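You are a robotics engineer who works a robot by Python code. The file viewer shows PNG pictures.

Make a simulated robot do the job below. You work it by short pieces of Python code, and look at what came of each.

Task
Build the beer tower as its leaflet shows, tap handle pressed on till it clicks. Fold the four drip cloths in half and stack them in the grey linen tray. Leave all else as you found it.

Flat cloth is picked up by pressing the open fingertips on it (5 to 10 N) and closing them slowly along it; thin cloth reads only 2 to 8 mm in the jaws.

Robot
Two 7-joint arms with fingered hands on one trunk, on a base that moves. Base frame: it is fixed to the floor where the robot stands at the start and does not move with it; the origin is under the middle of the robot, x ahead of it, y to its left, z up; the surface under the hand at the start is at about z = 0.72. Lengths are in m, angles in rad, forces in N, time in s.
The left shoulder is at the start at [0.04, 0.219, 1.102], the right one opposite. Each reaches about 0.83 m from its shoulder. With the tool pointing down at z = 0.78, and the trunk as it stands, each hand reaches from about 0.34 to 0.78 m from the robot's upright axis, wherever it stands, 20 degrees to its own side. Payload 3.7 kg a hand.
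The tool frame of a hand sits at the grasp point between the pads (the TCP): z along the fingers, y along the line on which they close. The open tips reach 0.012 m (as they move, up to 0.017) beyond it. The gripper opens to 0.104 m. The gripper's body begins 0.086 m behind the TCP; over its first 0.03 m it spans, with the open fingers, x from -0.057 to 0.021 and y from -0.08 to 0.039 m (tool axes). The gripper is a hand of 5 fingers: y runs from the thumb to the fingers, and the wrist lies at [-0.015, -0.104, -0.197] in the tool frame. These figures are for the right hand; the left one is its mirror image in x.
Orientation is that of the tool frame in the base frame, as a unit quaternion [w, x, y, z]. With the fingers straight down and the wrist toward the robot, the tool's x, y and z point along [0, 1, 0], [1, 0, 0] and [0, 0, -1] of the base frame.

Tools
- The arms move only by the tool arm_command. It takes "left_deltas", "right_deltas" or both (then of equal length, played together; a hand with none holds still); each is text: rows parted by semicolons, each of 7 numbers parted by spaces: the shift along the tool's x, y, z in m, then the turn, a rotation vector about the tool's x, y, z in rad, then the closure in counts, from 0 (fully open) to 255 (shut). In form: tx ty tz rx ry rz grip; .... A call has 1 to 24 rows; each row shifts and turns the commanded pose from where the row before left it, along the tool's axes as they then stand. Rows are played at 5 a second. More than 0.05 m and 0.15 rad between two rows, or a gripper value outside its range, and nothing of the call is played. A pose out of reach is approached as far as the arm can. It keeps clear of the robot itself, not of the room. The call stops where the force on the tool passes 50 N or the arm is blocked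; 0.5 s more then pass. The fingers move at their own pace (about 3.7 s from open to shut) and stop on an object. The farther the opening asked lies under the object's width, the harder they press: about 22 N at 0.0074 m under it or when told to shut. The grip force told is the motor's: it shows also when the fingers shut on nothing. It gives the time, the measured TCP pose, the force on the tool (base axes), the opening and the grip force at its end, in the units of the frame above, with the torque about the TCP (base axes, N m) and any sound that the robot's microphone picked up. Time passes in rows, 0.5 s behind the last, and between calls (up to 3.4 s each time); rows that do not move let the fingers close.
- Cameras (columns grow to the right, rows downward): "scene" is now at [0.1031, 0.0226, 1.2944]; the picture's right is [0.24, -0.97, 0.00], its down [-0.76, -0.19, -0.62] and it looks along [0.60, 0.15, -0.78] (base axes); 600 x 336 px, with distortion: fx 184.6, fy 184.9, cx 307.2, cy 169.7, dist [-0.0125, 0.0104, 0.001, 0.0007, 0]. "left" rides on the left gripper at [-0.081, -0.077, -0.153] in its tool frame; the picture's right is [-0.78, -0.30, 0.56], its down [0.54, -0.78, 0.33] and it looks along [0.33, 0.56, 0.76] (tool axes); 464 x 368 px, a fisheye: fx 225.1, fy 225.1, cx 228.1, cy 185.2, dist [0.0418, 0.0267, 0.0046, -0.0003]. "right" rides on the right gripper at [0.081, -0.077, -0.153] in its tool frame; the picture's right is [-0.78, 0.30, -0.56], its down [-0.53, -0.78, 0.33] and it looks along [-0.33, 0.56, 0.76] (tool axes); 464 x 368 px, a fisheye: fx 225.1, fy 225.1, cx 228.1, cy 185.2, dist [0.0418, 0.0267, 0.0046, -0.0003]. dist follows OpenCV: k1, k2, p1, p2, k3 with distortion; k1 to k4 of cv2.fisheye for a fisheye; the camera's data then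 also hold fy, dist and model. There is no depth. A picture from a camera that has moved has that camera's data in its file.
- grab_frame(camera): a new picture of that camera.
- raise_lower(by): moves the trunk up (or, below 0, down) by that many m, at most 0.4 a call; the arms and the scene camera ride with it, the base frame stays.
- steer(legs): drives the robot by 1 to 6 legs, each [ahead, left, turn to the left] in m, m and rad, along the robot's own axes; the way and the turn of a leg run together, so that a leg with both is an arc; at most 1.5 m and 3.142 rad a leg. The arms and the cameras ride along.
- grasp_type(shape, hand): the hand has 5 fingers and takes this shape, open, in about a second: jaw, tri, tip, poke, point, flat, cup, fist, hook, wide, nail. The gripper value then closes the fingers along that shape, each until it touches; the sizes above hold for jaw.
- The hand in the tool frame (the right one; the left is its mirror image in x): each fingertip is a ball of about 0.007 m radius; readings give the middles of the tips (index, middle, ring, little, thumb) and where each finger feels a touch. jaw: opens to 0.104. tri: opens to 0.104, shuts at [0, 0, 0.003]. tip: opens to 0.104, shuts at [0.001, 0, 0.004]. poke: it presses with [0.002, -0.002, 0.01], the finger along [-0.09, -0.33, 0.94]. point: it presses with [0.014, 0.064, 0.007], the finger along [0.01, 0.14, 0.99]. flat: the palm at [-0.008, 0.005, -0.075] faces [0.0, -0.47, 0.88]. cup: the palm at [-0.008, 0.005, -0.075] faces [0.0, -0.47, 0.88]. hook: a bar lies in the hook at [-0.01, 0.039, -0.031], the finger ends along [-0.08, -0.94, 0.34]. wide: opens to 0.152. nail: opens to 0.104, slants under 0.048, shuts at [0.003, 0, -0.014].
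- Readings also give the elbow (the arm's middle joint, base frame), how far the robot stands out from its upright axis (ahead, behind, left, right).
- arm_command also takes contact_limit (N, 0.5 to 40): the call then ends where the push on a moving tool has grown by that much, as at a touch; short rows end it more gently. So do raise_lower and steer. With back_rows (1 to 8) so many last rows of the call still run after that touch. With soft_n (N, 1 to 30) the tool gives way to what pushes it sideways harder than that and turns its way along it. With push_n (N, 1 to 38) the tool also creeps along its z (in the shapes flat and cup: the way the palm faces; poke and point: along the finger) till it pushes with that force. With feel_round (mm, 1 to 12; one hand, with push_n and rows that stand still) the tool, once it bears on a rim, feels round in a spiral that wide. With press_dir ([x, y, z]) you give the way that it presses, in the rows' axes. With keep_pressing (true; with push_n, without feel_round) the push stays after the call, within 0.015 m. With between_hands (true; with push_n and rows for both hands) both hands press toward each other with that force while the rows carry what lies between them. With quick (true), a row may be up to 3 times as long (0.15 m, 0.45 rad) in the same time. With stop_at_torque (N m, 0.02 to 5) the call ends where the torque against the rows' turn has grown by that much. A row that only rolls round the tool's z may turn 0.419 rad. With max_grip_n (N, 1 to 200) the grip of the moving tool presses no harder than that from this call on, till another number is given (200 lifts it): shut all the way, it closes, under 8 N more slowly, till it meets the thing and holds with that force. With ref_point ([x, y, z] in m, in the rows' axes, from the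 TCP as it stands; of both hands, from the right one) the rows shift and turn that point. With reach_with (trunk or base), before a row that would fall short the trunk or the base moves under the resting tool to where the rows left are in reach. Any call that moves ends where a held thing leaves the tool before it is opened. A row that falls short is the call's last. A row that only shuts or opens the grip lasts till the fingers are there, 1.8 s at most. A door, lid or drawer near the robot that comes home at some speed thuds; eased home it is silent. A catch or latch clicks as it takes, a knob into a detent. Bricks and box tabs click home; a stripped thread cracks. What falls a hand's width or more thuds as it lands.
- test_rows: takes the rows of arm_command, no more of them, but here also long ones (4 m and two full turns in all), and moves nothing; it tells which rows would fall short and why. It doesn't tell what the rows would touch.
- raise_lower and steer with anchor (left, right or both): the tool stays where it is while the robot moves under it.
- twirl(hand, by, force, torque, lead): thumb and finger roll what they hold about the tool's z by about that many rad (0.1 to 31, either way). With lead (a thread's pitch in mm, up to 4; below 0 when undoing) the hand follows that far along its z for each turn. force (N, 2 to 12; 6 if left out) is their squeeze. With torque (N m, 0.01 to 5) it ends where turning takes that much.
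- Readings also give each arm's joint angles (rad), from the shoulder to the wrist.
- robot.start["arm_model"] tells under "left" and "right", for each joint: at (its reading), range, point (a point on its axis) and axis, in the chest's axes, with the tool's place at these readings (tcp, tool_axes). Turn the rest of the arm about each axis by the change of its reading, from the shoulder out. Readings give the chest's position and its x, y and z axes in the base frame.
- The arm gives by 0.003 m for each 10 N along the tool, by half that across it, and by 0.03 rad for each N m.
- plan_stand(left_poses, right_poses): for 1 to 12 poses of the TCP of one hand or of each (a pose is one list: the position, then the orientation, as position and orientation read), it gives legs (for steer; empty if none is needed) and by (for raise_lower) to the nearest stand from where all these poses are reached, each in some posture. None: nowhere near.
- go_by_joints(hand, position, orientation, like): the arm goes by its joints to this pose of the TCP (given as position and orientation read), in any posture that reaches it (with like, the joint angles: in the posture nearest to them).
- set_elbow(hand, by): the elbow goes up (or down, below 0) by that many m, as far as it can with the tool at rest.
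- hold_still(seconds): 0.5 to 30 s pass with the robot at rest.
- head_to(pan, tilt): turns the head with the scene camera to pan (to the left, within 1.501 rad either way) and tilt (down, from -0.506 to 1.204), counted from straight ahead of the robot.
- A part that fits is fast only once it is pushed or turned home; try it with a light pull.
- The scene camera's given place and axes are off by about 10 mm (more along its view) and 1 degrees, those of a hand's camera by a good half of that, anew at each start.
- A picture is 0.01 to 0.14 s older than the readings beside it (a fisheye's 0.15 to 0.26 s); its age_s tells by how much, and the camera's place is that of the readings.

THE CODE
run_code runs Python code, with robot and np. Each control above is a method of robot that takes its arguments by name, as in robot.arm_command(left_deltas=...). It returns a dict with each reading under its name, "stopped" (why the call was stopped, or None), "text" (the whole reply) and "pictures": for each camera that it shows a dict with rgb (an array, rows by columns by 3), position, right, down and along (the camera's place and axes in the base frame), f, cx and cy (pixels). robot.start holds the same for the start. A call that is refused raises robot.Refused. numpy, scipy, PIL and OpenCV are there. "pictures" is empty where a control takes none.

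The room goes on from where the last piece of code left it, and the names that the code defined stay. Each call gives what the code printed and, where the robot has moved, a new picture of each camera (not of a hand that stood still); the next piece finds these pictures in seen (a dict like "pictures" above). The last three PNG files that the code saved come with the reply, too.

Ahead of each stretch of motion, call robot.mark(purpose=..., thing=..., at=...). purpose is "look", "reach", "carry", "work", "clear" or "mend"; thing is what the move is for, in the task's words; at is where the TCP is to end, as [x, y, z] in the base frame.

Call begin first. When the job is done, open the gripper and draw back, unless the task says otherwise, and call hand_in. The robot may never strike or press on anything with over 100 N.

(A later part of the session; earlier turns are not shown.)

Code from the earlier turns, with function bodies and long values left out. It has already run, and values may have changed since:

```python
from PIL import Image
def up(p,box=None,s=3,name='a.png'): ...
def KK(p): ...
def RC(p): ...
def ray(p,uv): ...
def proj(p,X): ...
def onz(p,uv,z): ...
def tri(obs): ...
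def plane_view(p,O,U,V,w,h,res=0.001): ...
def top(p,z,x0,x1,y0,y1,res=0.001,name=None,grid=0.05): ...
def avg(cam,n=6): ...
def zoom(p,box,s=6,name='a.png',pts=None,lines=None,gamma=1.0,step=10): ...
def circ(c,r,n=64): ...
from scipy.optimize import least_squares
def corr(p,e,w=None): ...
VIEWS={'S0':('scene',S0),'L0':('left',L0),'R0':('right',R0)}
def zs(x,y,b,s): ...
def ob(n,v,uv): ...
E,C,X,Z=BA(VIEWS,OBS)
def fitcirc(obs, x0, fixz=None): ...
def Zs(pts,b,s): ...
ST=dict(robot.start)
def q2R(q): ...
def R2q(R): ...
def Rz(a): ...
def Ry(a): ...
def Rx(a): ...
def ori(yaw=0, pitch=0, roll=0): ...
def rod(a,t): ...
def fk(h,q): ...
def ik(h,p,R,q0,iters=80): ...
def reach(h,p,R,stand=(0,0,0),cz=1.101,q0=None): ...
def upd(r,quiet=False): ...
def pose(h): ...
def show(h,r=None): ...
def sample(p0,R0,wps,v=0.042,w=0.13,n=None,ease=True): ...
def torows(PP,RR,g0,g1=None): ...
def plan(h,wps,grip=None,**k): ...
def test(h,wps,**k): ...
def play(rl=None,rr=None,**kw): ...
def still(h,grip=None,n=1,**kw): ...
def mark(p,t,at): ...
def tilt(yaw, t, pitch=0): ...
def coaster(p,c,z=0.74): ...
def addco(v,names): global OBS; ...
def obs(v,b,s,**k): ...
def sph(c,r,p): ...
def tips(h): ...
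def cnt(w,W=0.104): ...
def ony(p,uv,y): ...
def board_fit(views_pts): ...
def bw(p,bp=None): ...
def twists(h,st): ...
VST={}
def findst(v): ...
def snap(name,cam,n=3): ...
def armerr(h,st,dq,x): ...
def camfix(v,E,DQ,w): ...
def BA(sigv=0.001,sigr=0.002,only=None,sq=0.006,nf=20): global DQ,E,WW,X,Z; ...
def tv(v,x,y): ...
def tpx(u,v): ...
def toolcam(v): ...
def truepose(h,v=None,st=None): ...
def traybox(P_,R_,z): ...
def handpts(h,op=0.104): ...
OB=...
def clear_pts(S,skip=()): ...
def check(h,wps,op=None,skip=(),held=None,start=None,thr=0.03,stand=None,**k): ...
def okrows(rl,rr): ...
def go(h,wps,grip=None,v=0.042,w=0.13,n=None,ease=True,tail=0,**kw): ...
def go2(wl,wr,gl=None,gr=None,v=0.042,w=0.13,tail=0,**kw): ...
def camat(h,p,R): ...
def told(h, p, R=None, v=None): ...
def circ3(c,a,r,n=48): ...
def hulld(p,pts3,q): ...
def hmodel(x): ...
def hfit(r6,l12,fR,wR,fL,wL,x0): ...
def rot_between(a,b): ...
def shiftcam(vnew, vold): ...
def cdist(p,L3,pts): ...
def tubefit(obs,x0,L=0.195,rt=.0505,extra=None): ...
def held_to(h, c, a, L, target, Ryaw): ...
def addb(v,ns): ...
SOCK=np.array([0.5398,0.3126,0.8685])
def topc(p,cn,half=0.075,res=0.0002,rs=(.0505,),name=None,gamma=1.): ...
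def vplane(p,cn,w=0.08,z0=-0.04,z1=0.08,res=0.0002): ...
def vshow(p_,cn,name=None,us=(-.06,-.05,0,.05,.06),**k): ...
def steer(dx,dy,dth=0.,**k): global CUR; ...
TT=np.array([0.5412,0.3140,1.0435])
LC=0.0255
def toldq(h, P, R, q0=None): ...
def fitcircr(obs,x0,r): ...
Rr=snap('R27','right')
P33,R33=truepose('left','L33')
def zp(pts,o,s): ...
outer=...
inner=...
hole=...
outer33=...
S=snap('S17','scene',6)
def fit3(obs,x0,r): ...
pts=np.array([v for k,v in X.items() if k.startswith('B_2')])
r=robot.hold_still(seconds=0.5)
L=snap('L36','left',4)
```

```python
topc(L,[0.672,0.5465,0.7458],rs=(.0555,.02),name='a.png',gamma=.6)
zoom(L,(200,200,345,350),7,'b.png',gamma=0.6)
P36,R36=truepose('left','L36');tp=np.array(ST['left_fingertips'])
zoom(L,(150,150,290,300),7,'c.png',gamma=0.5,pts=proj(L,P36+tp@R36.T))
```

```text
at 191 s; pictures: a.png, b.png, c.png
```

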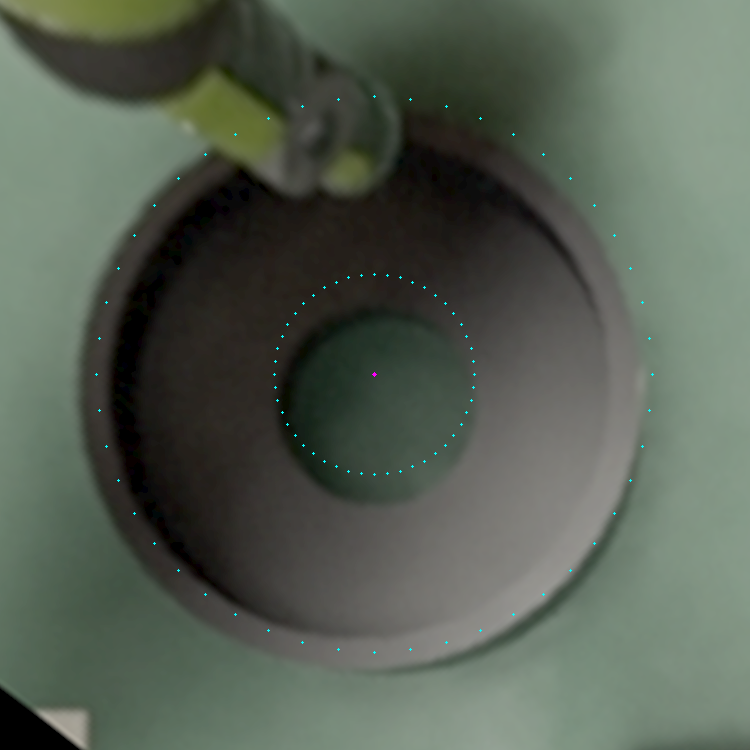

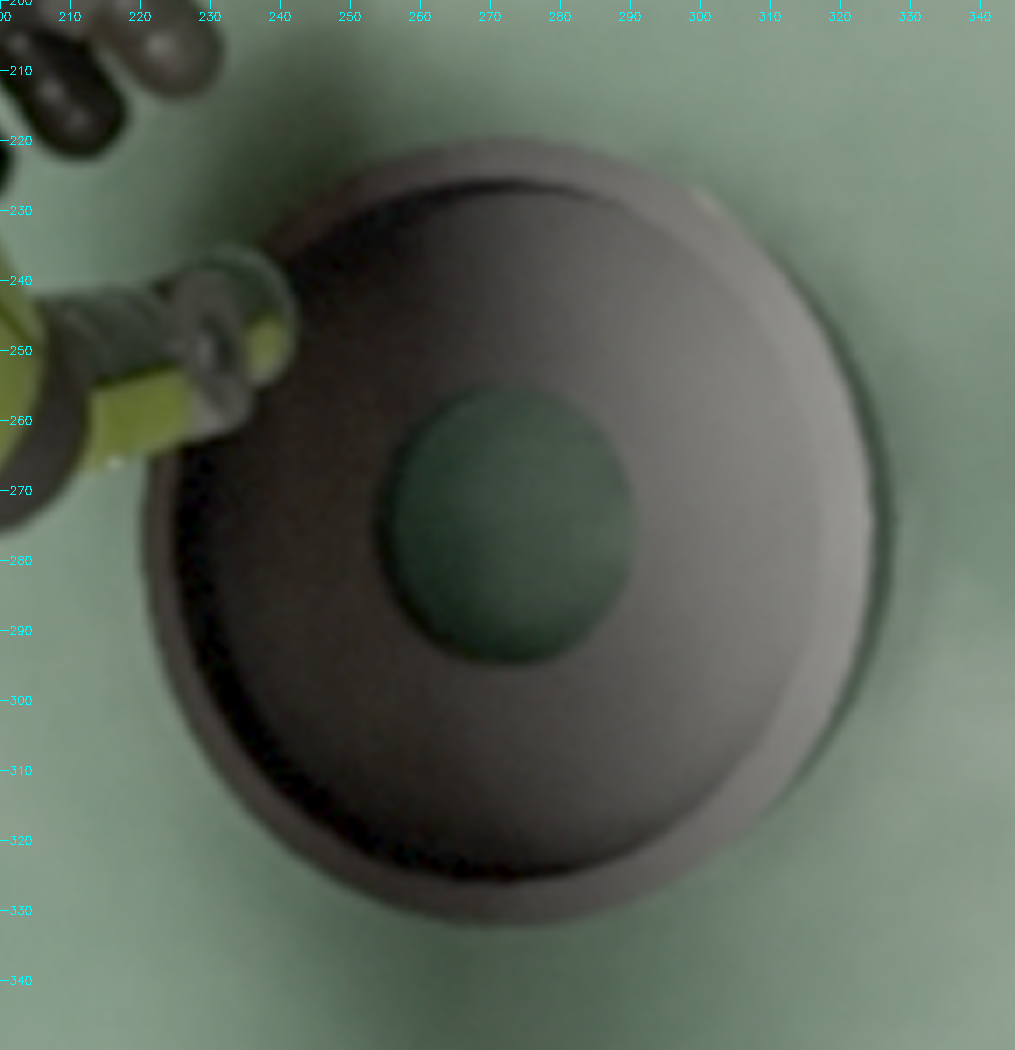

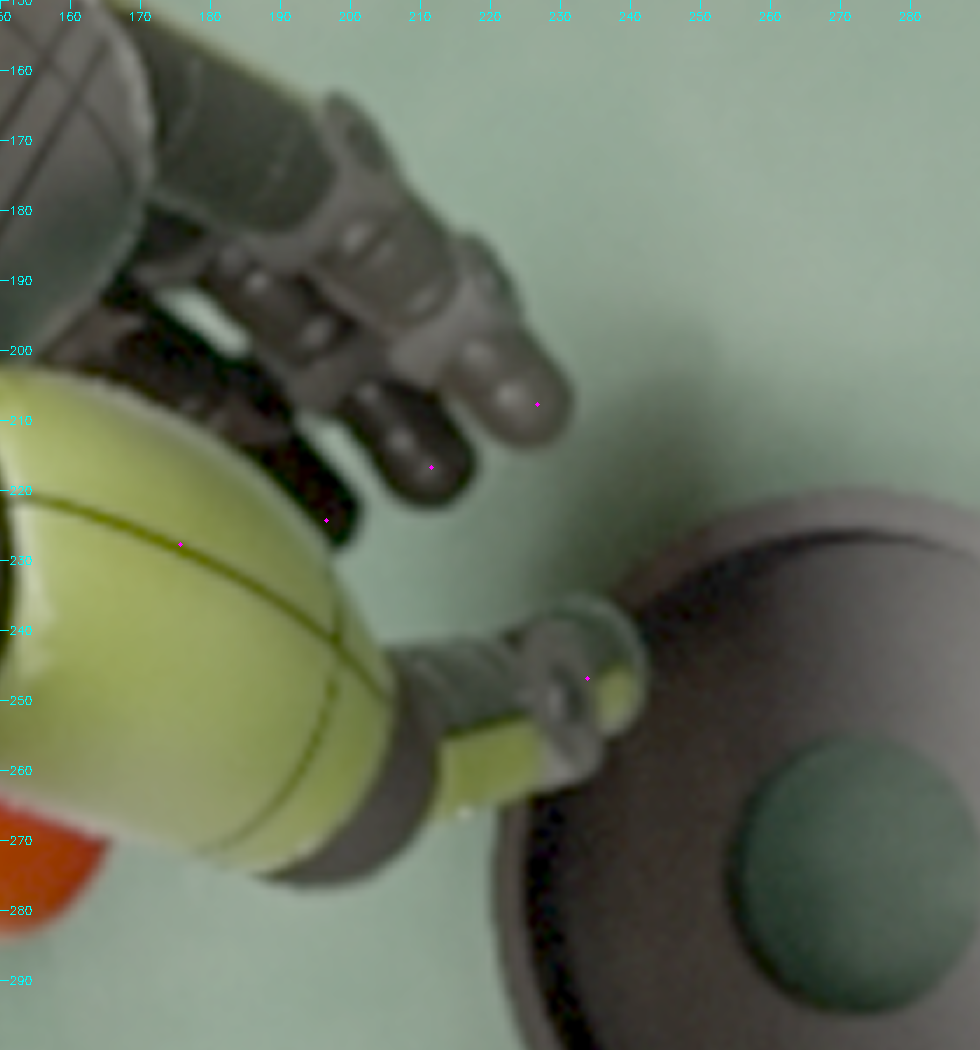

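```python
outer=zp([(510,137),(640,165),(740,235),(815,340),(862,460),(870,540),(852,650),(795,775),(710,865),(610,915),(500,928),(370,900),(280,840),(200,740),(155,630),(141,520),(330,188),(420,148)],(200,200),7)
xc,e=fitcirc([(L,outer)],[.672,.539,.7458,.0555],fixz=.7458);print(xc,e,fitcircr([(L,outer)],[.672,.549,.7458],.0555))
# offset true-told measured at the earlier pinch
d33=P33-np.array(VST['L33']['left_position']);print(d33, P36-pose('left')[0])
xc33=np.array([0.673,0.5466,0.7458])
print('collar in tool at first pinch',R33.T@(xc33-P33))
Rg=ori(-25)
Pt=xc[:3]-R33@np.array([0.002,-0.0375,0]);pg=Pt-d33;pg[2]=0.736
print(pg)
mark('mend','black collar',pg.round(4).tolist())
r=go('left',[(pg+[0,0,0.035],Rg)],grip=cnt(0.046,.152),n=4)
L=snap('L37','left');Pt,Rt=truepose('left','L37');print(ST['left_fingertips'],Rt.T@(xc[:3]-Pt))
topc(L,xc[:3],rs=(.0555,.02),name='a.png',gamma=.6)
```

```text
[0.6692 0.5498 0.7458 0.0561] 0.4 (array([0.6685, 0.5491, 0.748 ]), 0.4)
[ 0.0003  0.0055 -0.0006] [ 0.0005  0.0052 -0.0004]
collar in tool at first pinch [ 0.0025 -0.0375 -0.0058]
[0.7021 0.5268 0.736 ]
left p [0.7021 0.5264 0.7707] F [0.2, -0.1, 0.0] T [0.01, 0.03, 0.0] open 0.0432 gf 0.1 elbow [0.3429, 0.7041, 0.969] q [0.314, 0.688, -0.518, 1.679, 0.723, -0.967, 0.037] t 192.0
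    left joints allow a turn about the tool's z of: [2.793, -3.665]
[[-0.0058, 0.0311, 0.004], [0.0112, 0.0298, 0.004], [0.0277, 0.0301, 0.0018], [0.0435, 0.0318, -0.0119], [-0.0002, -0.0315, 0.0034]] [ 0.0028 -0.0377  0.0245]
at 192 s; pictures: scene, left, a.png
```

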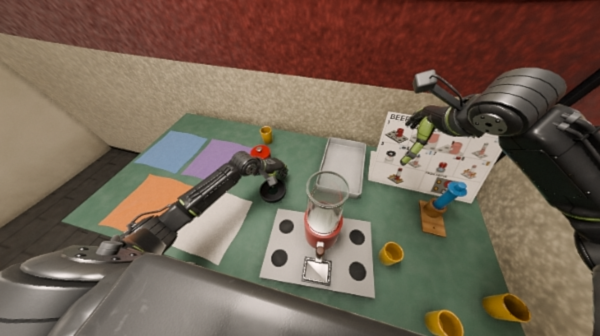

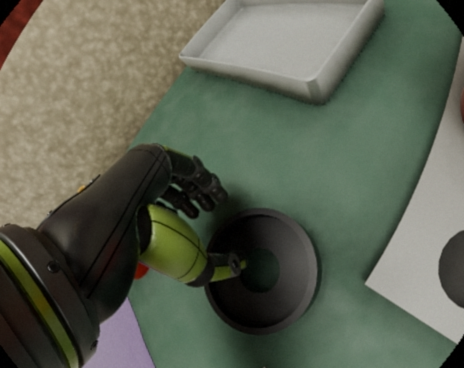

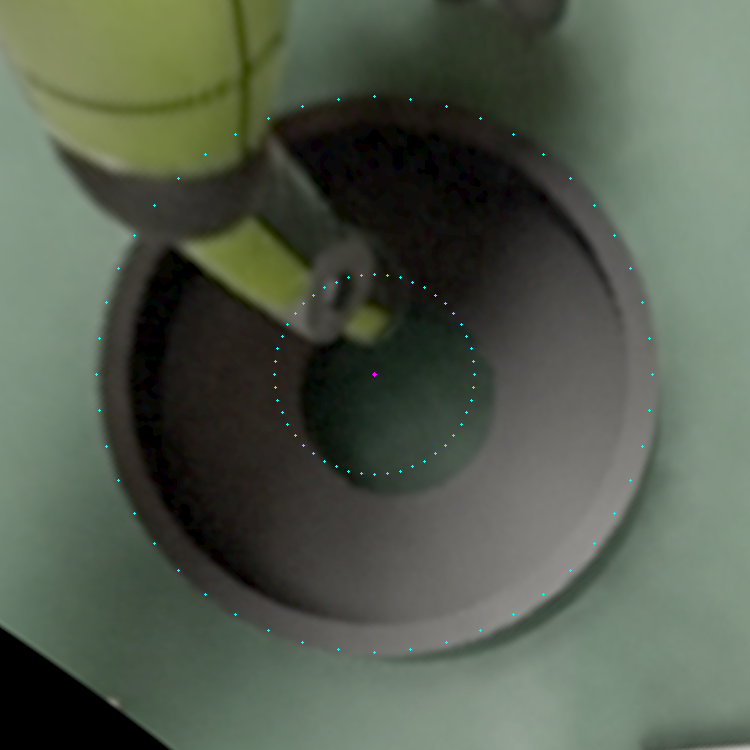

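```python
pg2=pg+[0,-0.0006,0]
r=go('left',[(pg2,Rg)],v=0.02,contact_limit=4)
if not r['stopped']:
    r=still('left',255,n=1,max_grip_n=18)
    r=still('left',255,n=2)
    print(ST['left_fingertips'],r.get('left_touch'))
L=snap('L38','left')
topc(L,xc[:3],rs=(.0555,.02),name='a.png',gamma=.6)
```

```text
left p [0.7021 0.5261 0.7364] F [0.1, 0.0, -0.2] T [-0.01, 0.0, 0.0] open 0.0432 gf 0.0 elbow [0.3413, 0.694, 0.961] q [0.3, 0.653, -0.545, 1.585, 0.712, -0.887, -0.014] t 193.7
    left joints allow a turn about the tool's z of: [2.094, -3.316]
left p [0.7021 0.5263 0.7363] F [0.3, 0.4, -0.2] T [-0.05, 0.0, -0.03] open 0.0275 gf 18.0 elbow [0.3413, 0.694, 0.961] q [0.3, 0.653, -0.545, 1.585, 0.712, -0.885, -0.014] t 195.2
    left_mean force: [-0.06, 0.04, -0.08]
    left_touch: [[-0.0047, 0.0177, 0.0042], [0.01, 0.0155, 0.0033], [0.0241, 0.0119, 0.0002], -, [-0.0016, -0.016, 0.0028]]
    right_mean force: [1.65, -0.15, -1.43]
    left joints allow a turn about the tool's z of: [2.094, -3.316]
left p [0.702  0.5262 0.7363] F [-0.2, 0.1, -0.1] T [-0.04, -0.04, -0.01] open 0.0275 gf 18.5 elbow [0.3413, 0.694, 0.961] q [0.3, 0.653, -0.545, 1.585, 0.712, -0.885, -0.014] t 195.8
    left_mean force: [0.07, 0.19, -0.1]
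    left_touch: [[-0.0048, 0.0172, 0.0047], [0.0097, 0.0175, 0.004], [0.0245, 0.0115, -0.0002], -, [-0.0012, -0.0163, 0.0034]]
    right_mean force: [1.7, -0.02, -1.35]
    left joints allow a turn about the tool's z of: [2.094, -3.316]
[[-0.0057, 0.0219, 0.0035], [0.0109, 0.0209, 0.0042], [0.0279, 0.0157, -0.0005], [0.0421, 0.0185, -0.0117], [-0.0015, -0.0204, 0.0025]] [[-0.0048, 0.0172, 0.0047], [0.0097, 0.0175, 0.004], [0.0245, 0.0115, -0.0002], None, [-0.0012, -0.0163, 0.0034]]
at 196 s; pictures: scene, left, a.png
```

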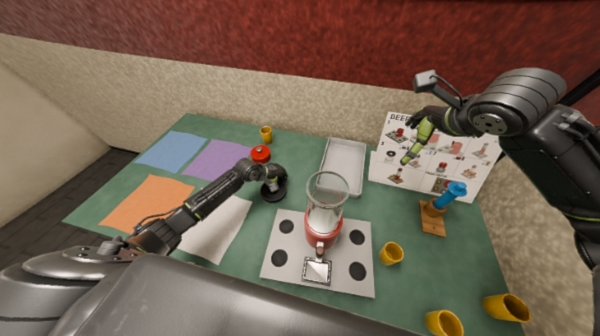

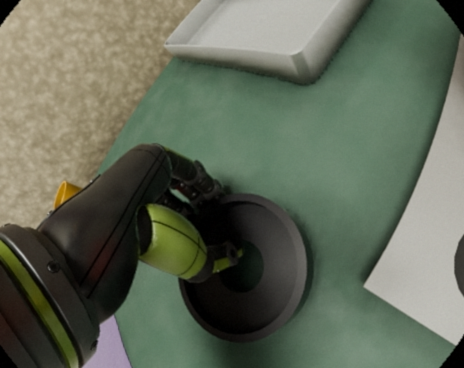

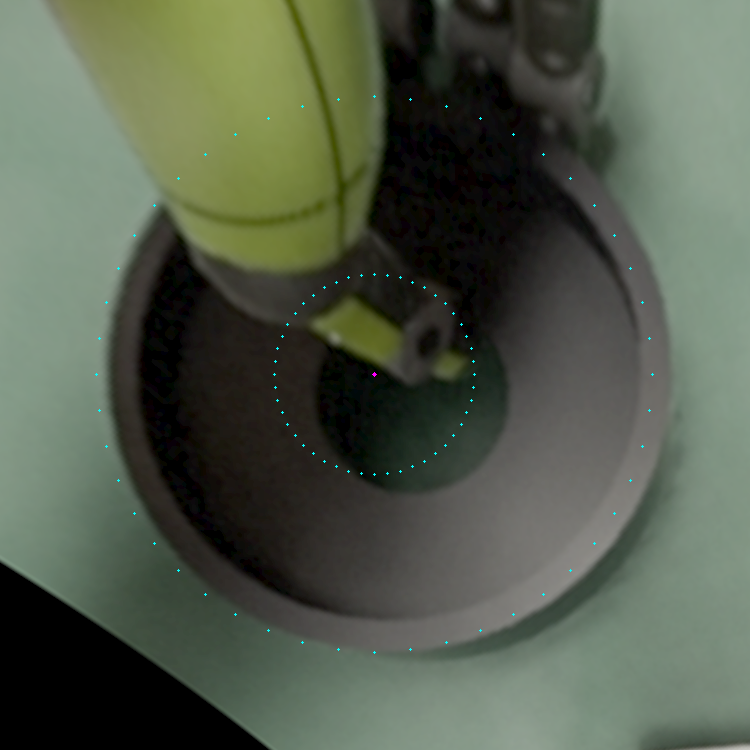

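```python
p,R=pose('left')
mark('carry','black collar',[0.702,0.526,0.776])
r=go('left',[(p+[0,0,0.04],None)],v=0.008,tail=1)
print(ST['left_fingertips'],r.get('left_touch'))
L=snap('L39','left')
print(np.abs(L['rgb'][200:340,190:310].astype(float)-C['L38']['rgb'][200:340,190:310]).mean())
zoom(L,(165,180,325,355),6,'a.png',gamma=0.6);zoom(C['L38'],(165,180,325,355),6,'b.png',gamma=0.6);
```

```text
left p [0.7025 0.5265 0.7764] F [0.0, 0.0, -1.1] T [-0.03, -0.05, -0.01] open 0.0275 gf 17.9 elbow [0.345, 0.7051, 0.972] q [0.325, 0.695, -0.52, 1.689, 0.731, -0.986, 0.035] t 197.4
    left_touch: [[-0.0048, 0.0183, 0.0036], [0.0093, 0.0167, 0.0038], [0.0246, 0.0127, 0.0003], -, [0.0002, -0.0156, 0.0033]]
    left joints allow a turn about the tool's z of: [2.793, -3.665]
[[-0.0057, 0.0219, 0.0035], [0.0109, 0.0209, 0.0042], [0.0279, 0.0157, -0.0005], [0.0421, 0.0185, -0.0117], [-0.0015, -0.0204, 0.0025]] [[-0.0048, 0.0183, 0.0036], [0.0093, 0.0167, 0.0038], [0.0246, 0.0127, 0.0003], None, [0.0002, -0.0156, 0.0033]]
3.859047619047619
at 197 s; pictures: scene, left, a.png, b.png
```

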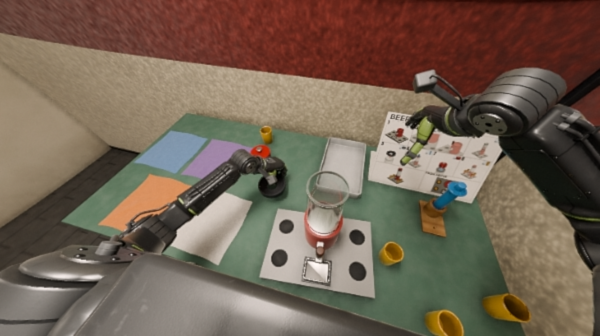

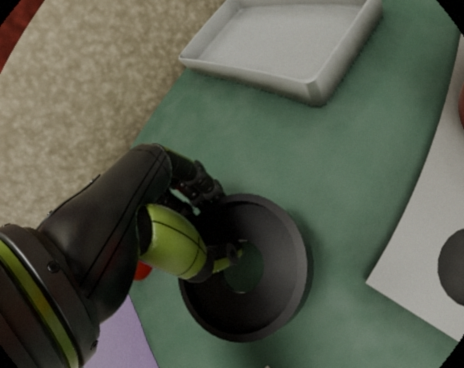

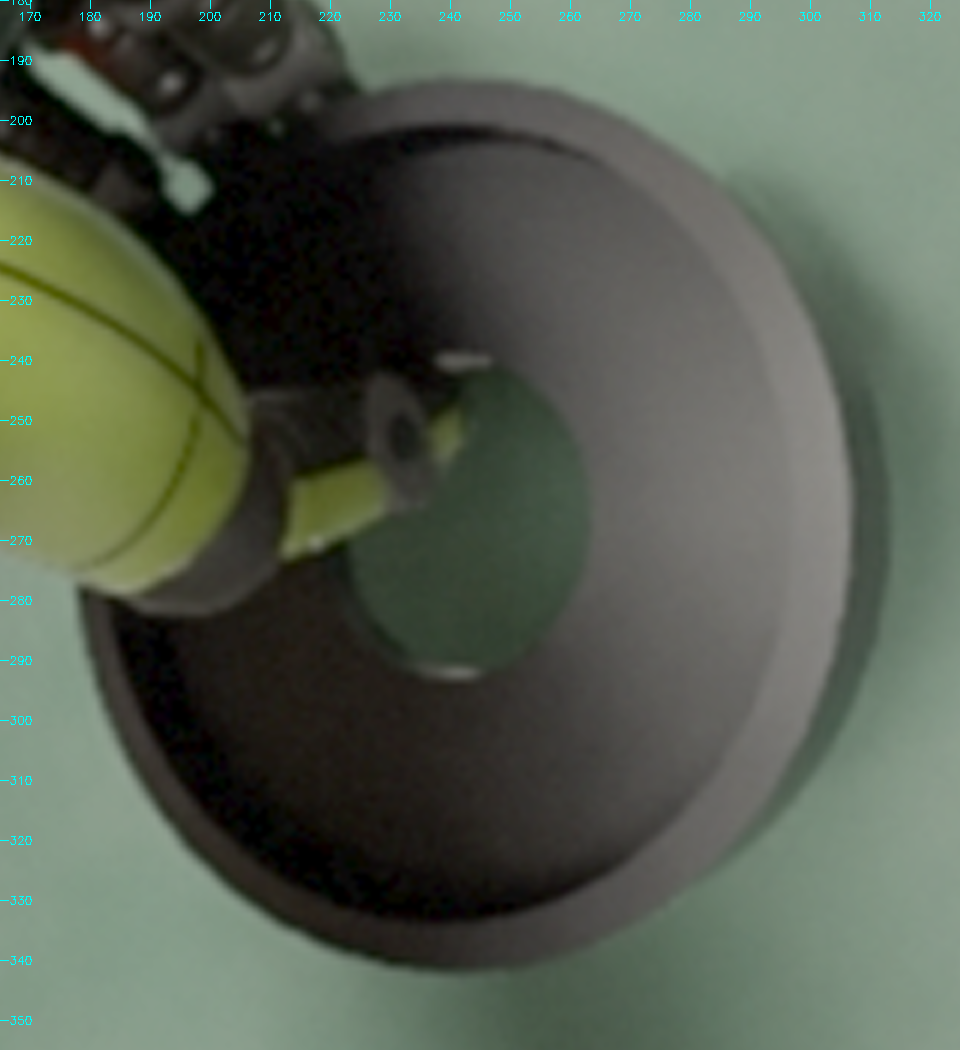

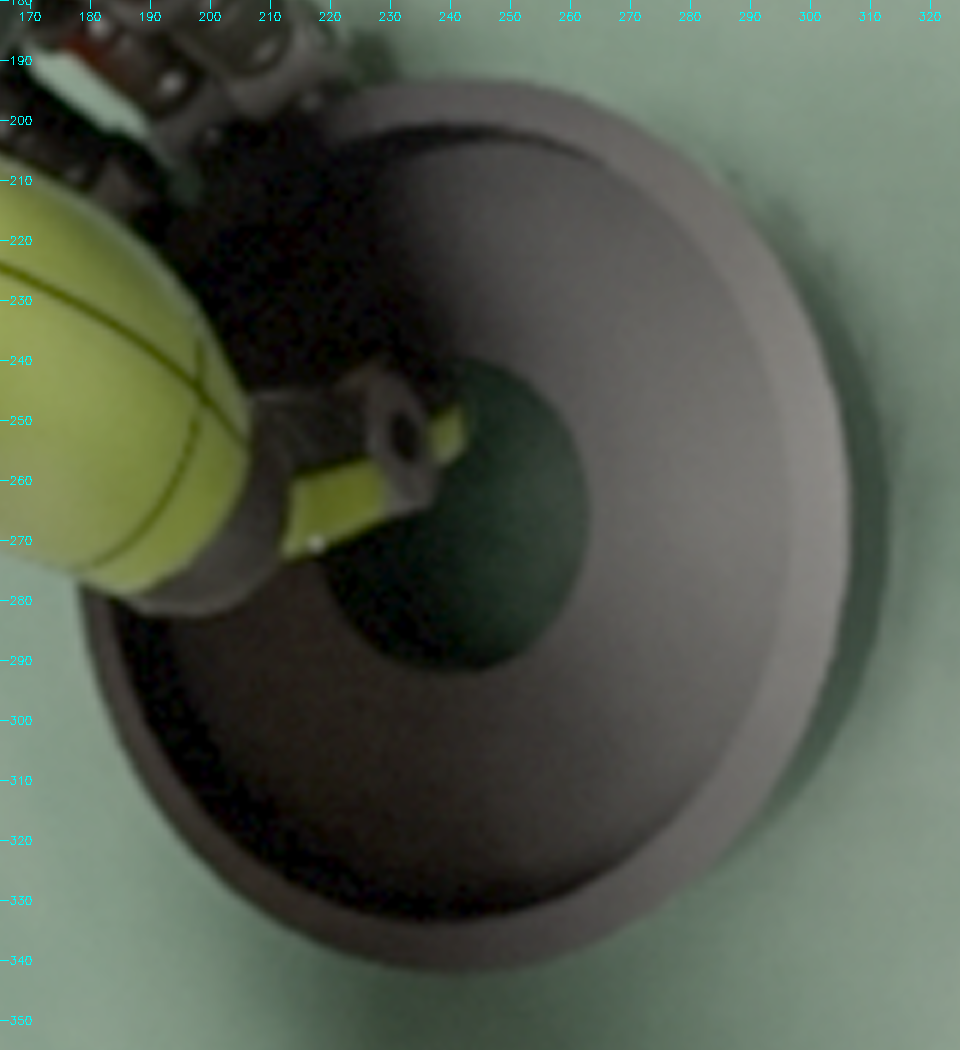

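```python
outer=zp([(350,96),(470,78),(560,95),(660,152),(740,235),(805,340),(843,450),(852,540),(840,650),(800,765),(740,860),(660,925),(560,963),(460,971),(340,950),(240,895),(160,810),(105,700),(80,600)],(165,180),6)
x38,e=fitcirc([(C['L38'],outer)],[.669,.547,.7458,.0555],fixz=.7458);print(x38,e,fitcircr([(C['L38'],outer)],[.669,.547,.7458],.0555),fit3([(C['L38'],outer)],[.669,.547,.7458,0,0],.0555))
P38,R38=truepose('left','L38');cC=R38.T@(x38[:3]-P38);aC=R38.T@np.array([0,0,-1.]);print(cC,aC)
OUT_T=outer.copy()
tgt=np.array(TT)+[0,0,0.012]
hc=np.array([(*q,0.012) for q in circ3(cC+aC*0.012,aC,0.046,16)])
for yaw in (-60,-80):
    P,R=held_to('left',cC,aC,LC,tgt,ori(yaw));pT,RT=toldq('left',P,R);print(yaw,pT,P-pT)
    wps=[(np.array([0.70,0.51,0.93]),ori(-35)),(np.array([0.66,0.44,1.075]),ori(-55)),(pT+[0.012,0.018,0.022],RT),(pT,RT)]
    check('left',wps,held=hc,thr=0.05)
print(OB)
```

```text
[0.6692 0.5473 0.7458 0.0561] 1.09 (array([0.6685, 0.5466, 0.7473]), 1.09) (array([ 0.6678,  0.5472,  0.7487, -0.0659,  0.0568]), 0.46)
[ 0.0003 -0.0366 -0.0098] [-0.0026  0.0086  1.    ]
-60 [0.5566 0.2799 1.0696] [0.0026 0.0024 0.0012]
left n 27 ik err 0.0 q [ 1.59  0.58 -1.34  2.23  1.35 -1.23  0.65] elbow [0.527 0.665 1.212] {'hand-tube': (0.014, 27), 'hand-table': (0.043, 0), 'held-tube': (0.012, 27), 'held-table': (0.041, 0)}
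-80 [0.5447 0.2757 1.0695] [0.0026 0.0022 0.0014]
left n 27 ik err 0.0 q [ 1.52  0.57 -1.27  2.16  1.55 -1.19  0.2 ] elbow [0.528 0.664 1.194] {'hand-tube': (0.014, 27), 'hand-table': (0.043, 0), 'held-tube': (0.012, 27), 'held-table': (0.041, 0)}
{'tube': (np.float64(0.5398), np.float64(0.3126), 0.051, 0.85, 1.046), 'core': (0.733, -0.094, 0.018, 0.72, 0.914), 'flange': (0.733, -0.094, 0.028, 0.885, 0.895), 'holder': (0.733, -0.094, 0.031, 0.72, 0.765), 'cupA': (0.5166, 0.0806, 0.03, 0.72, 0.796), 'cupB': (0.3727, -0.0525, 0.03, 0.72, 0.796), 'cupC': (0.456, -0.2247, 0.03, 0.72, 0.796), 'cupD': (0.966, 0.69, 0.03, 0.72, 0.796), 'base': (np.float64(0.5393029565502699), np.float64(0.3131996570959542), 0.06, 0.72, 0.866), 'lid': (0.845, 0.679, 0.047, 0.72, 0.78), 'table': (0.7, 0.5, 9, 0, 0.72), 'tap0': (np.float64(0.47459453146111547), np.float64(0.3070498829146299), 0.012, 0.785, 0.824), 'tap1': (np.float64(0.45966181797900285), np.float64(0.30563070425740124), 0.012, 0.785, 0.824), 'tap2': (np.float64(0.4447291044968903), np.float64(0.30421152560017256), 0.012, 0.785, 0.838), 'tap3': (np.float64(0.43576947640762276), np.float64(0.3033600184058353), 0.012, 0.785, 0.824), 'handle': (np.float64(0.4409248949021904), np.float64(0.30342575162090374), 0.012, 0.82, 0.892)}
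at 197 s; pictures: none, as the robot has not moved
```

```python
from scipy.ndimage import map_coordinates, gaussian_filter1d
def edges(p,L3,half=3.5,chan=None,minmag=1.5,mask=None):
    q=proj(p,L3);t=np.gradient(q,axis=0);t/=np.linalg.norm(t,axis=1)[:,None];nn=np.c_[t[:,1],-t[:,0]]
    im=255*(p['rgb']/255.)**.7;s=np.arange(-half,half+.01,.25);out=[]
    for i,(a,n_,t_) in enumerate(zip(q,nn,t)):
        if mask is not None and not mask(a): continue
        pr=np.mean([[map_coordinates(im[...,c],[a[1]+s*n_[1]+k*t_[1],a[0]+s*n_[0]+k*t_[0]],order=1) for c in range(3)] for k in(-1,0,1)],0)
        g=np.linalg.norm(gaussian_filter1d(pr,2.5,axis=1,order=1,mode='nearest'),axis=0)*4;j=g.argmax()
        if 1<j<len(s)-2 and g[j]>minmag:
            d=(g[j-1]-g[j+1])/(2*(g[j-1]-2*g[j]+g[j+1]));out.append(a+n_*(s[j]+d*.25))
    return np.array(out)
def collarfit(p,x0,mask,name=None):
    x=np.array(x0,float)
    for it in range(2):
        a=np.array([x[3],x[4],1]);a/=np.linalg.norm(a)
        eo=edges(p,circ3(x[:3],a,.056,90),2.5,mask=mask,minmag=4)
        f=lambda x:np.array(cdist(p,circ3(x[:3],np.array([x[3],x[4],1]),.056,300),eo))
        s=least_squares(f,x,x_scale=[.001]*3+[.02]*2,loss='soft_l1',f_scale=.3);x=s.x
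    if name: zoom(p,(165,180,335,355),6,name,pts=eo,gamma=.6)
    return x.round(4),round(float(np.sqrt(np.mean(s.fun**2))),2),len(eo)
m=lambda a:not(a[0]<228 and a[1]<283)
print('L36',collarfit(C['L36'],[.6692,.5498,.7458,0,0],lambda a:not(a[0]<243 and a[1]<270)))
print('L37',collarfit(C['L37'],[.6692,.549,.7458,0,0],lambda a:not(a[0]<235 and a[1]<292),'a.png'))
print('L33',collarfit(C['L33'],[.673,.5466,.7458,0,0],lambda a:not(a[0]<228 and a[1]<287)))
print('L38',collarfit(C['L38'],[.6678,.5472,.7487,-.06,.05],m))
print('L39',collarfit(C['L39'],[.6682,.5474,.7887,-.06,.05],m,'b.png'))
S=snap('S18','scene');Rr=snap('R28','right')
zoom(Rr,(0,180,60,260),12,'c.png',gamma=.5);
```

```text
L36 (array([ 0.6691,  0.5492,  0.747 ,  0.0019, -0.    ]), 0.24, 77)
L37 (array([ 0.6689,  0.5491,  0.7462, -0.0091,  0.0056]), 0.33, 66)
L33 (array([ 0.6733,  0.5465,  0.7468,  0.0025, -0.0016]), 0.34, 65)
L38 (array([ 0.6697,  0.5465,  0.747 , -0.0048,  0.0016]), 0.45, 63)
L39 (array([ 0.6704,  0.5467,  0.7869, -0.0143, -0.0037]), 0.58, 64)
at 197 s; pictures: a.png, b.png, c.png
```

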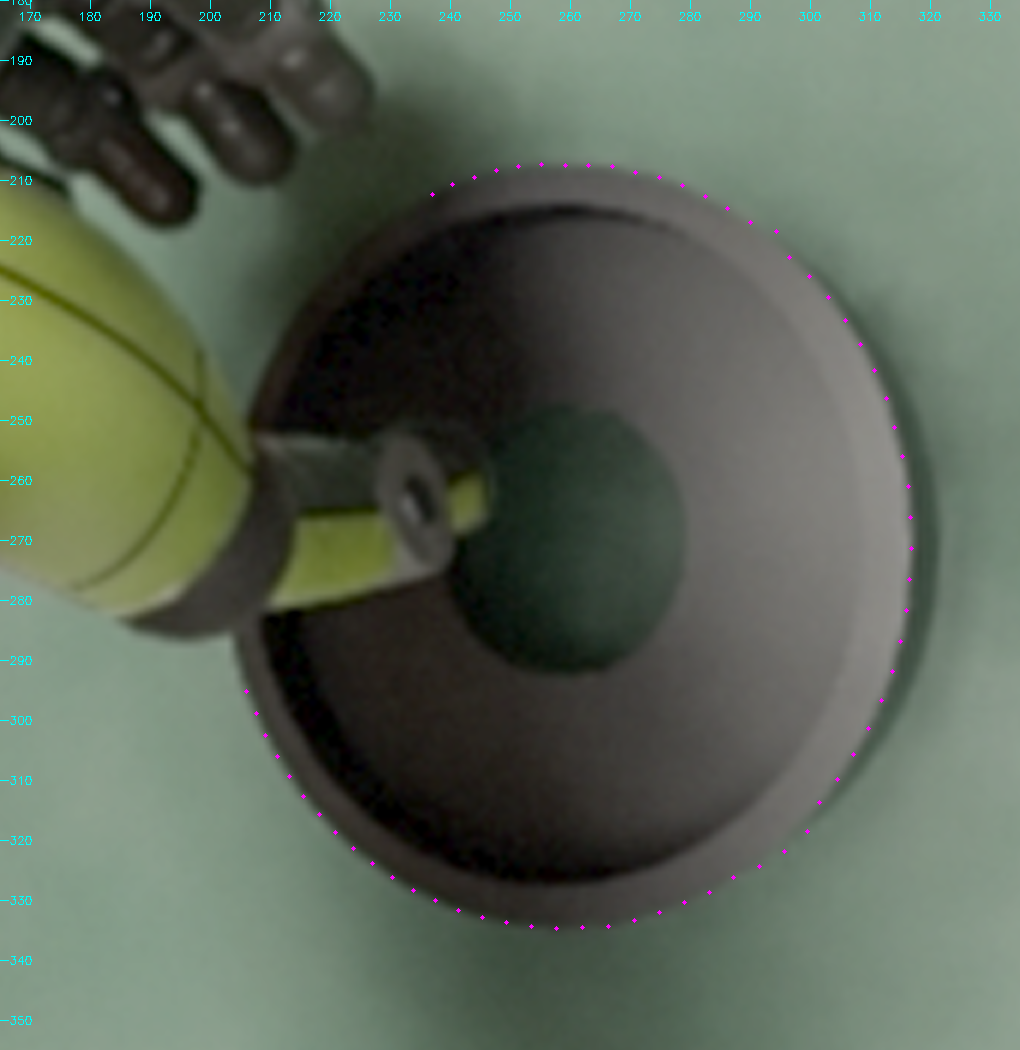

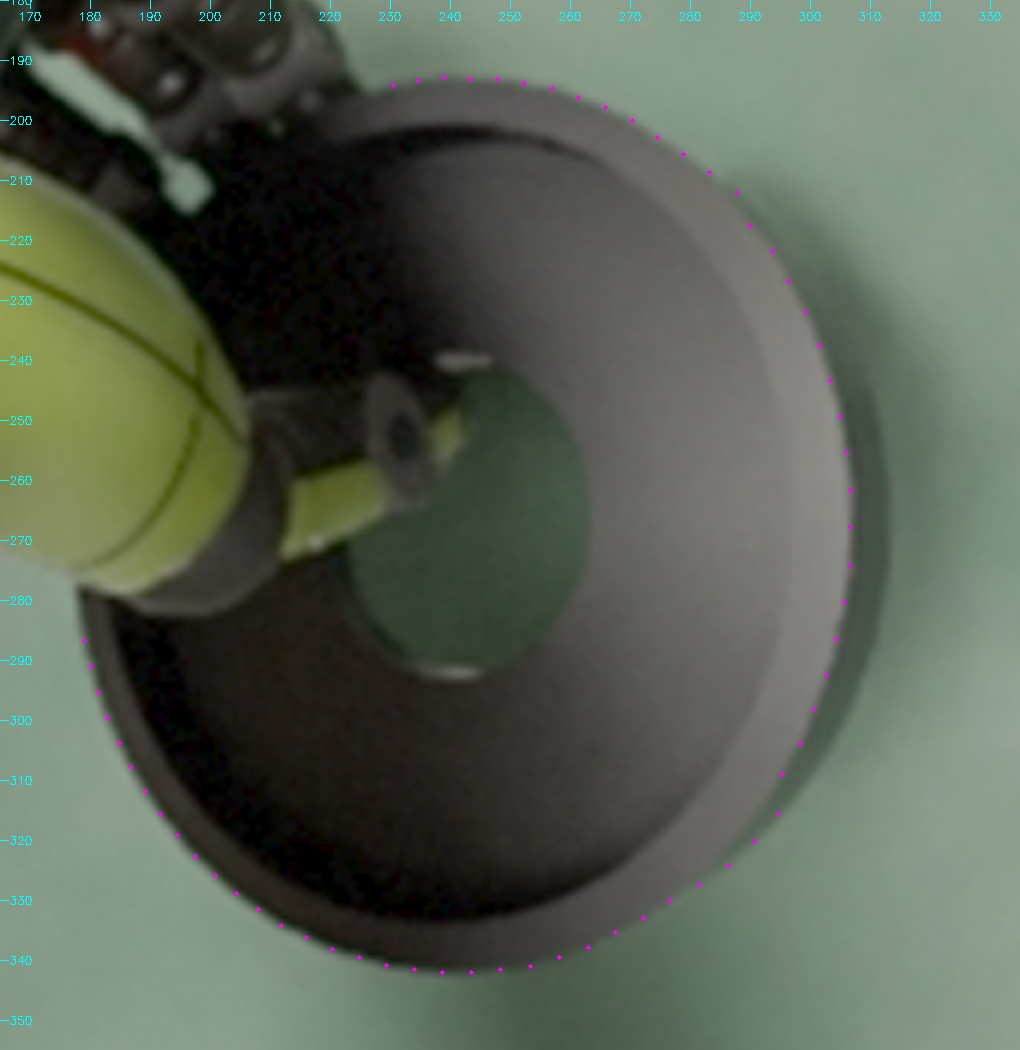

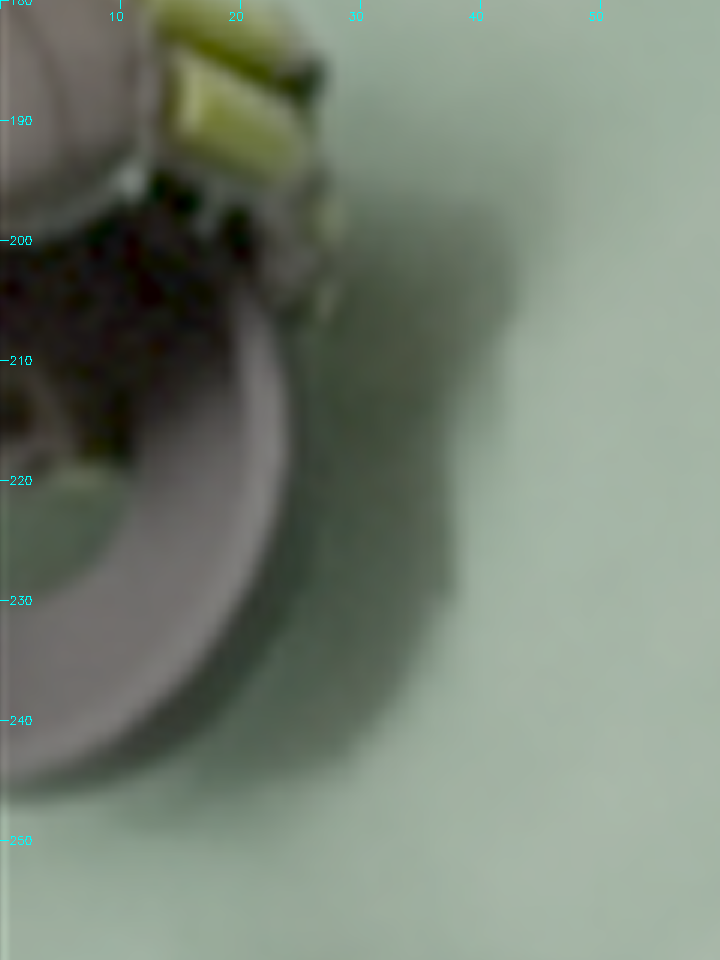

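```python
cC=R38.T@(np.array([0.6699,0.5467,0.7465])-P38);print(cC)
P,R=held_to('left',cC,aC,0.026,np.array(TT)+[0,0,0.010],ori(-92));pT,RT=toldq('left',P,R);print(pT,P-pT)
wps=[(np.array([0.70,0.51,0.93]),ori(-38)),(np.array([0.645,0.44,1.08]),ori(-62)),(pT+[0.012,0.03,0.022],ori(-88)),(pT,RT)]
check('left',wps,held=hc,thr=0.05)
mark('carry','black collar',pT.round(4).tolist())
r=go('left',wps,v=0.036,w=0.11,tail=1);print(r.get('left_touch'))
L=snap('L40','left');S=snap('S19','scene');Rr=snap('R29','right')
Pt,Rt=truepose('left','L40');c0=Pt+Rt@cC;print(c0)
print(collarfit(L,[*c0,0,0],m))
Image.fromarray(Rr['rgb']).resize((928,736),Image.BICUBIC).save('a.png')
zoom(L,(130,140,400,368),4,'b.png',gamma=.7,lines=[circ(TT,.0505),circ([SOCK[0],SOCK[1],.8685],.06)])
zoom(S,(280,140,380,260),8,'c.png',gamma=.7);
```

```text
[ 0.0001 -0.0358 -0.0105]
[0.5374 0.2762 1.0672] [0.0026 0.0021 0.0015]
left n 27 ik err 0.0 q [ 1.48  0.55 -1.24  2.11  1.68 -1.21 -0.06] elbow [0.53  0.659 1.183] {'hand-tube': (0.011, 27), 'hand-table': (0.043, 0), 'held-tube': (0.01, 27), 'held-table': (0.041, 0)}
left p [0.5384 0.2759 1.0679] F [0.0, -0.1, -2.5] T [-0.14, 0.02, 0.02] open 0.027 gf 18.1 elbow [0.5249, 0.6012, 1.0761] q [1.091, 0.335, -0.799, 2.105, 1.463, -1.651, -0.061] t 202.0
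    left_touch: [[-0.006, 0.0161, 0.0035], [0.0097, 0.016, 0.0026], [0.0247, 0.0118, 0.0001], -, [0.0, -0.017, 0.0029]]
    left joints allow a turn about the tool's z of: [2.443, -3.142]
[[-0.006, 0.0161, 0.0035], [0.0097, 0.016, 0.0026], [0.0247, 0.0118, 0.0001], None, [0.0, -0.017, 0.0029]]
[0.5422 0.3139 1.0798]
(array([ 0.5428,  0.3155,  1.0782, -0.0676,  0.0017]), 0.69, 59)
at 202 s; pictures: scene, left, a.png, b.png, c.png
```

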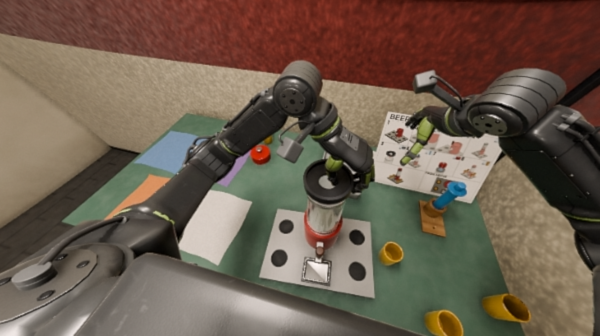

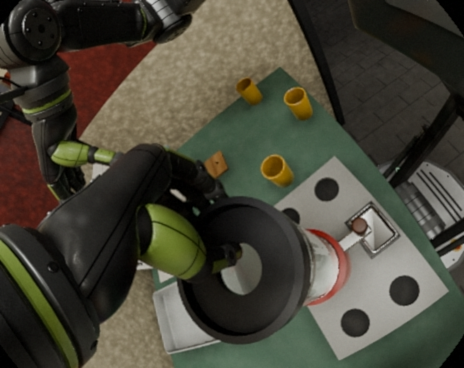

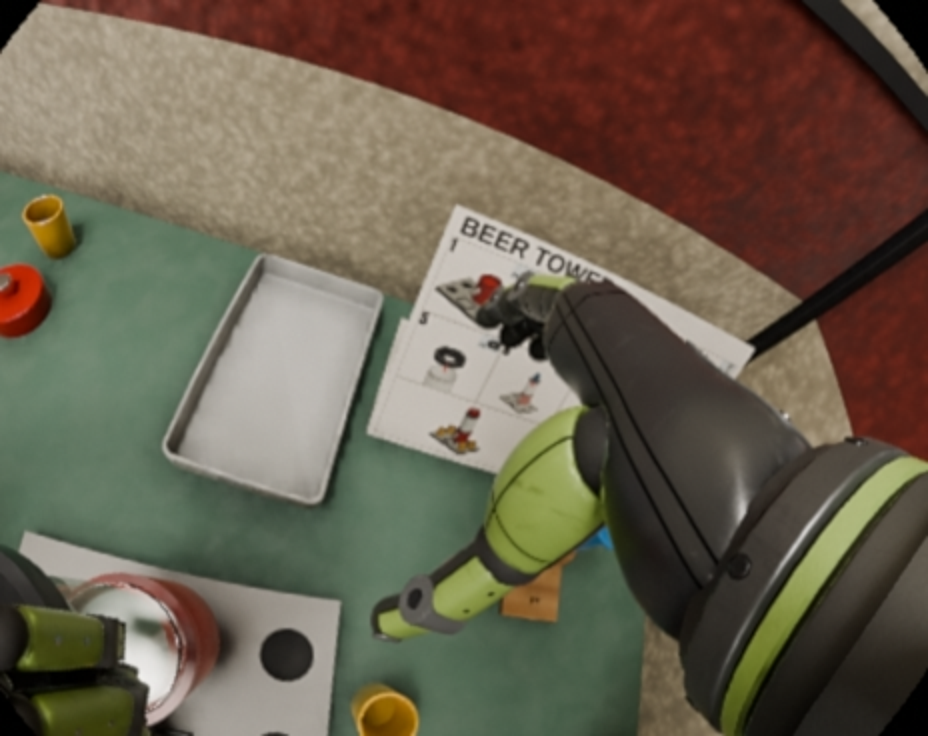

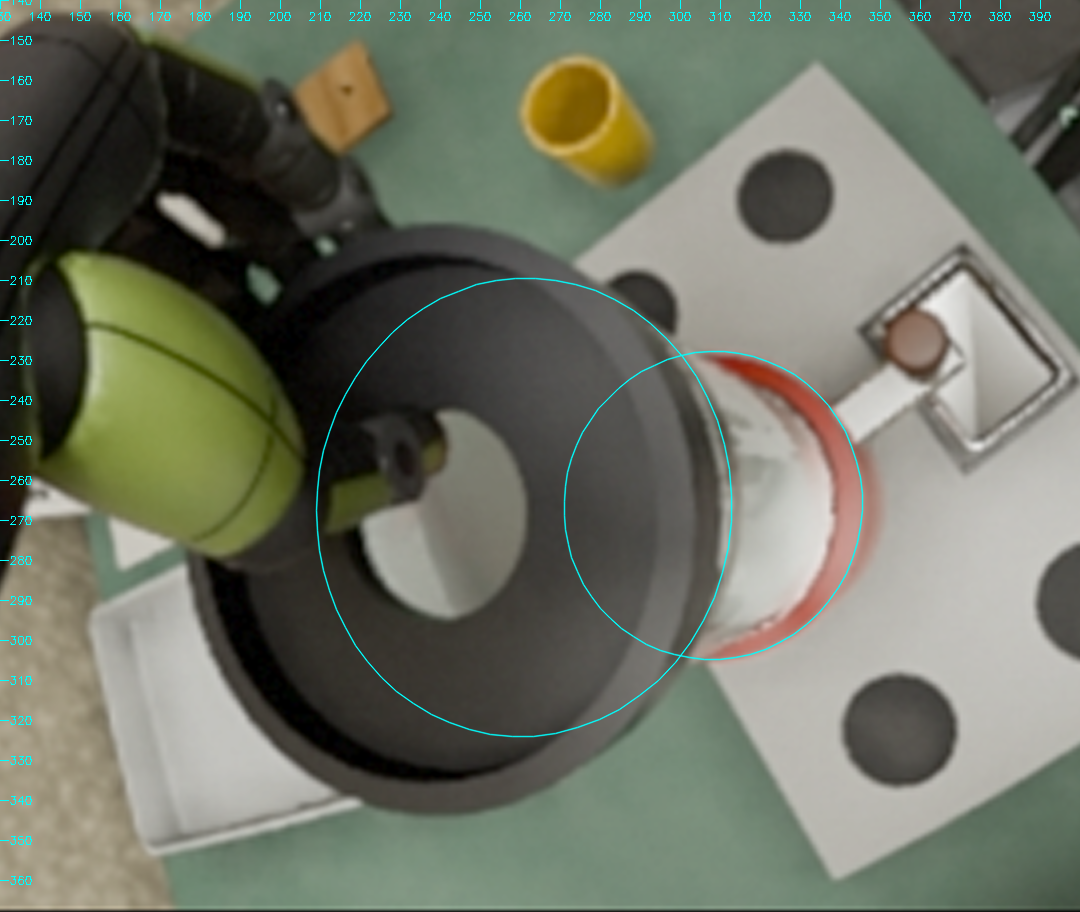

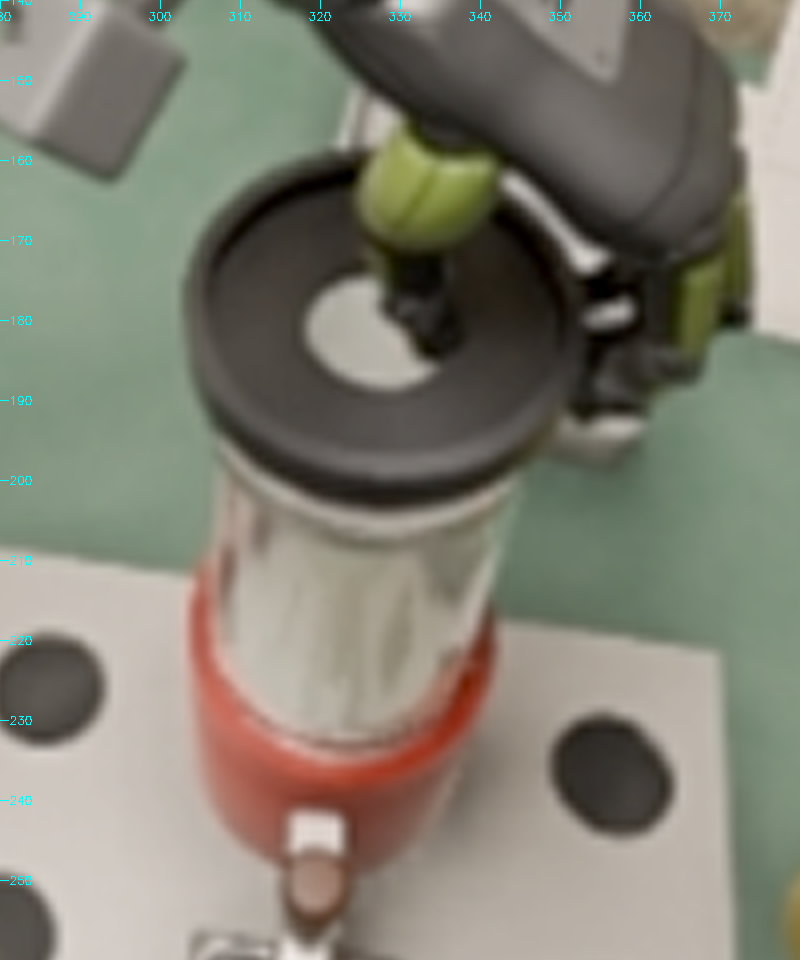

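```python
def cmodel(x,r,h,n=90):
    a=np.array([x[3],x[4],1.]);a/=np.linalg.norm(a);return circ3(np.array(x[:3])-a*h,a,r,n)
def cfit2(p,x0,parts,name=None,box=(165,180,335,355),s=6,free=None,it=3,half=2.5):
    x=np.array(x0,float)
    for k in range(it):
        ee=[edges(p,cmodel(x,r,h),half if k==0 else 1.75,mask=mk,minmag=3) for r,h,mk in parts]
        f=lambda x:np.concatenate([cdist(p,cmodel(x,r,h,240),e) for (r,h,mk),e in zip(parts,ee) if len(e)])
        so=least_squares(f,x,x_scale=[.001]*3+[.02]*2,loss='soft_l1',f_scale=.3);x=so.x
    if name: zoom(p,box,s,name,pts=np.vstack([e for e in ee if len(e)]),gamma=.6)
    return x.round(4),round(float(np.sqrt(np.mean(so.fun**2))),2),[len(e) for e in ee],[round(float(np.mean(cdist(p,cmodel(x,r,h,240),e))),2) for (r,h,mk),e in zip(parts,ee) if len(e)]
mo=lambda a:not(a[0]<228 and a[1]<283)
mi=lambda a:(a[1]>287 and a[0]<262) or (a[1]<210 and 222<a[0]<255)
mh=lambda a:a[0]>246 or (a[1]>288)
parts=[(.056,0,mo),(.0502,0,mi),(.0203,.0098,mh)]
print(cfit2(C['L38'],[.6697,.5465,.747,0,0],parts))
print(cfit2(C['L39'],[.6704,.5467,.787,0,0],parts))
xx=cfit2(L,[0.5428,0.3155,1.0782,-0.06,0],parts,'a.png');print(xx)
zoom(S,(295,150,365,220),14,'b.png',gamma=.7,lines=[cmodel(xx[0],.056,0),cmodel(xx[0],.0203,.0098),cmodel(xx[0],.056,.018),circ(TT,.0505)])
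zoom(L,(270,200,360,330),8,'c.png',gamma=.7,lines=[cmodel(xx[0],.056,.018),circ(TT,.0505)]);
```

```text
(array([ 0.6698,  0.5462,  0.7461,  0.0185, -0.0199]), 0.47, [64, 34, 47], [-0.07, -0.0, 0.56])
(array([ 0.6703,  0.5464,  0.7862,  0.003 , -0.0221]), 0.57, [65, 34, 47], [-0.06, -0.01, 0.79])
(array([ 0.544 ,  0.3159,  1.0778, -0.0638,  0.0481]), 0.65, [65, 34, 47], [0.2, -0.22, -0.22])
at 202 s; pictures: a.png, b.png, c.png
```

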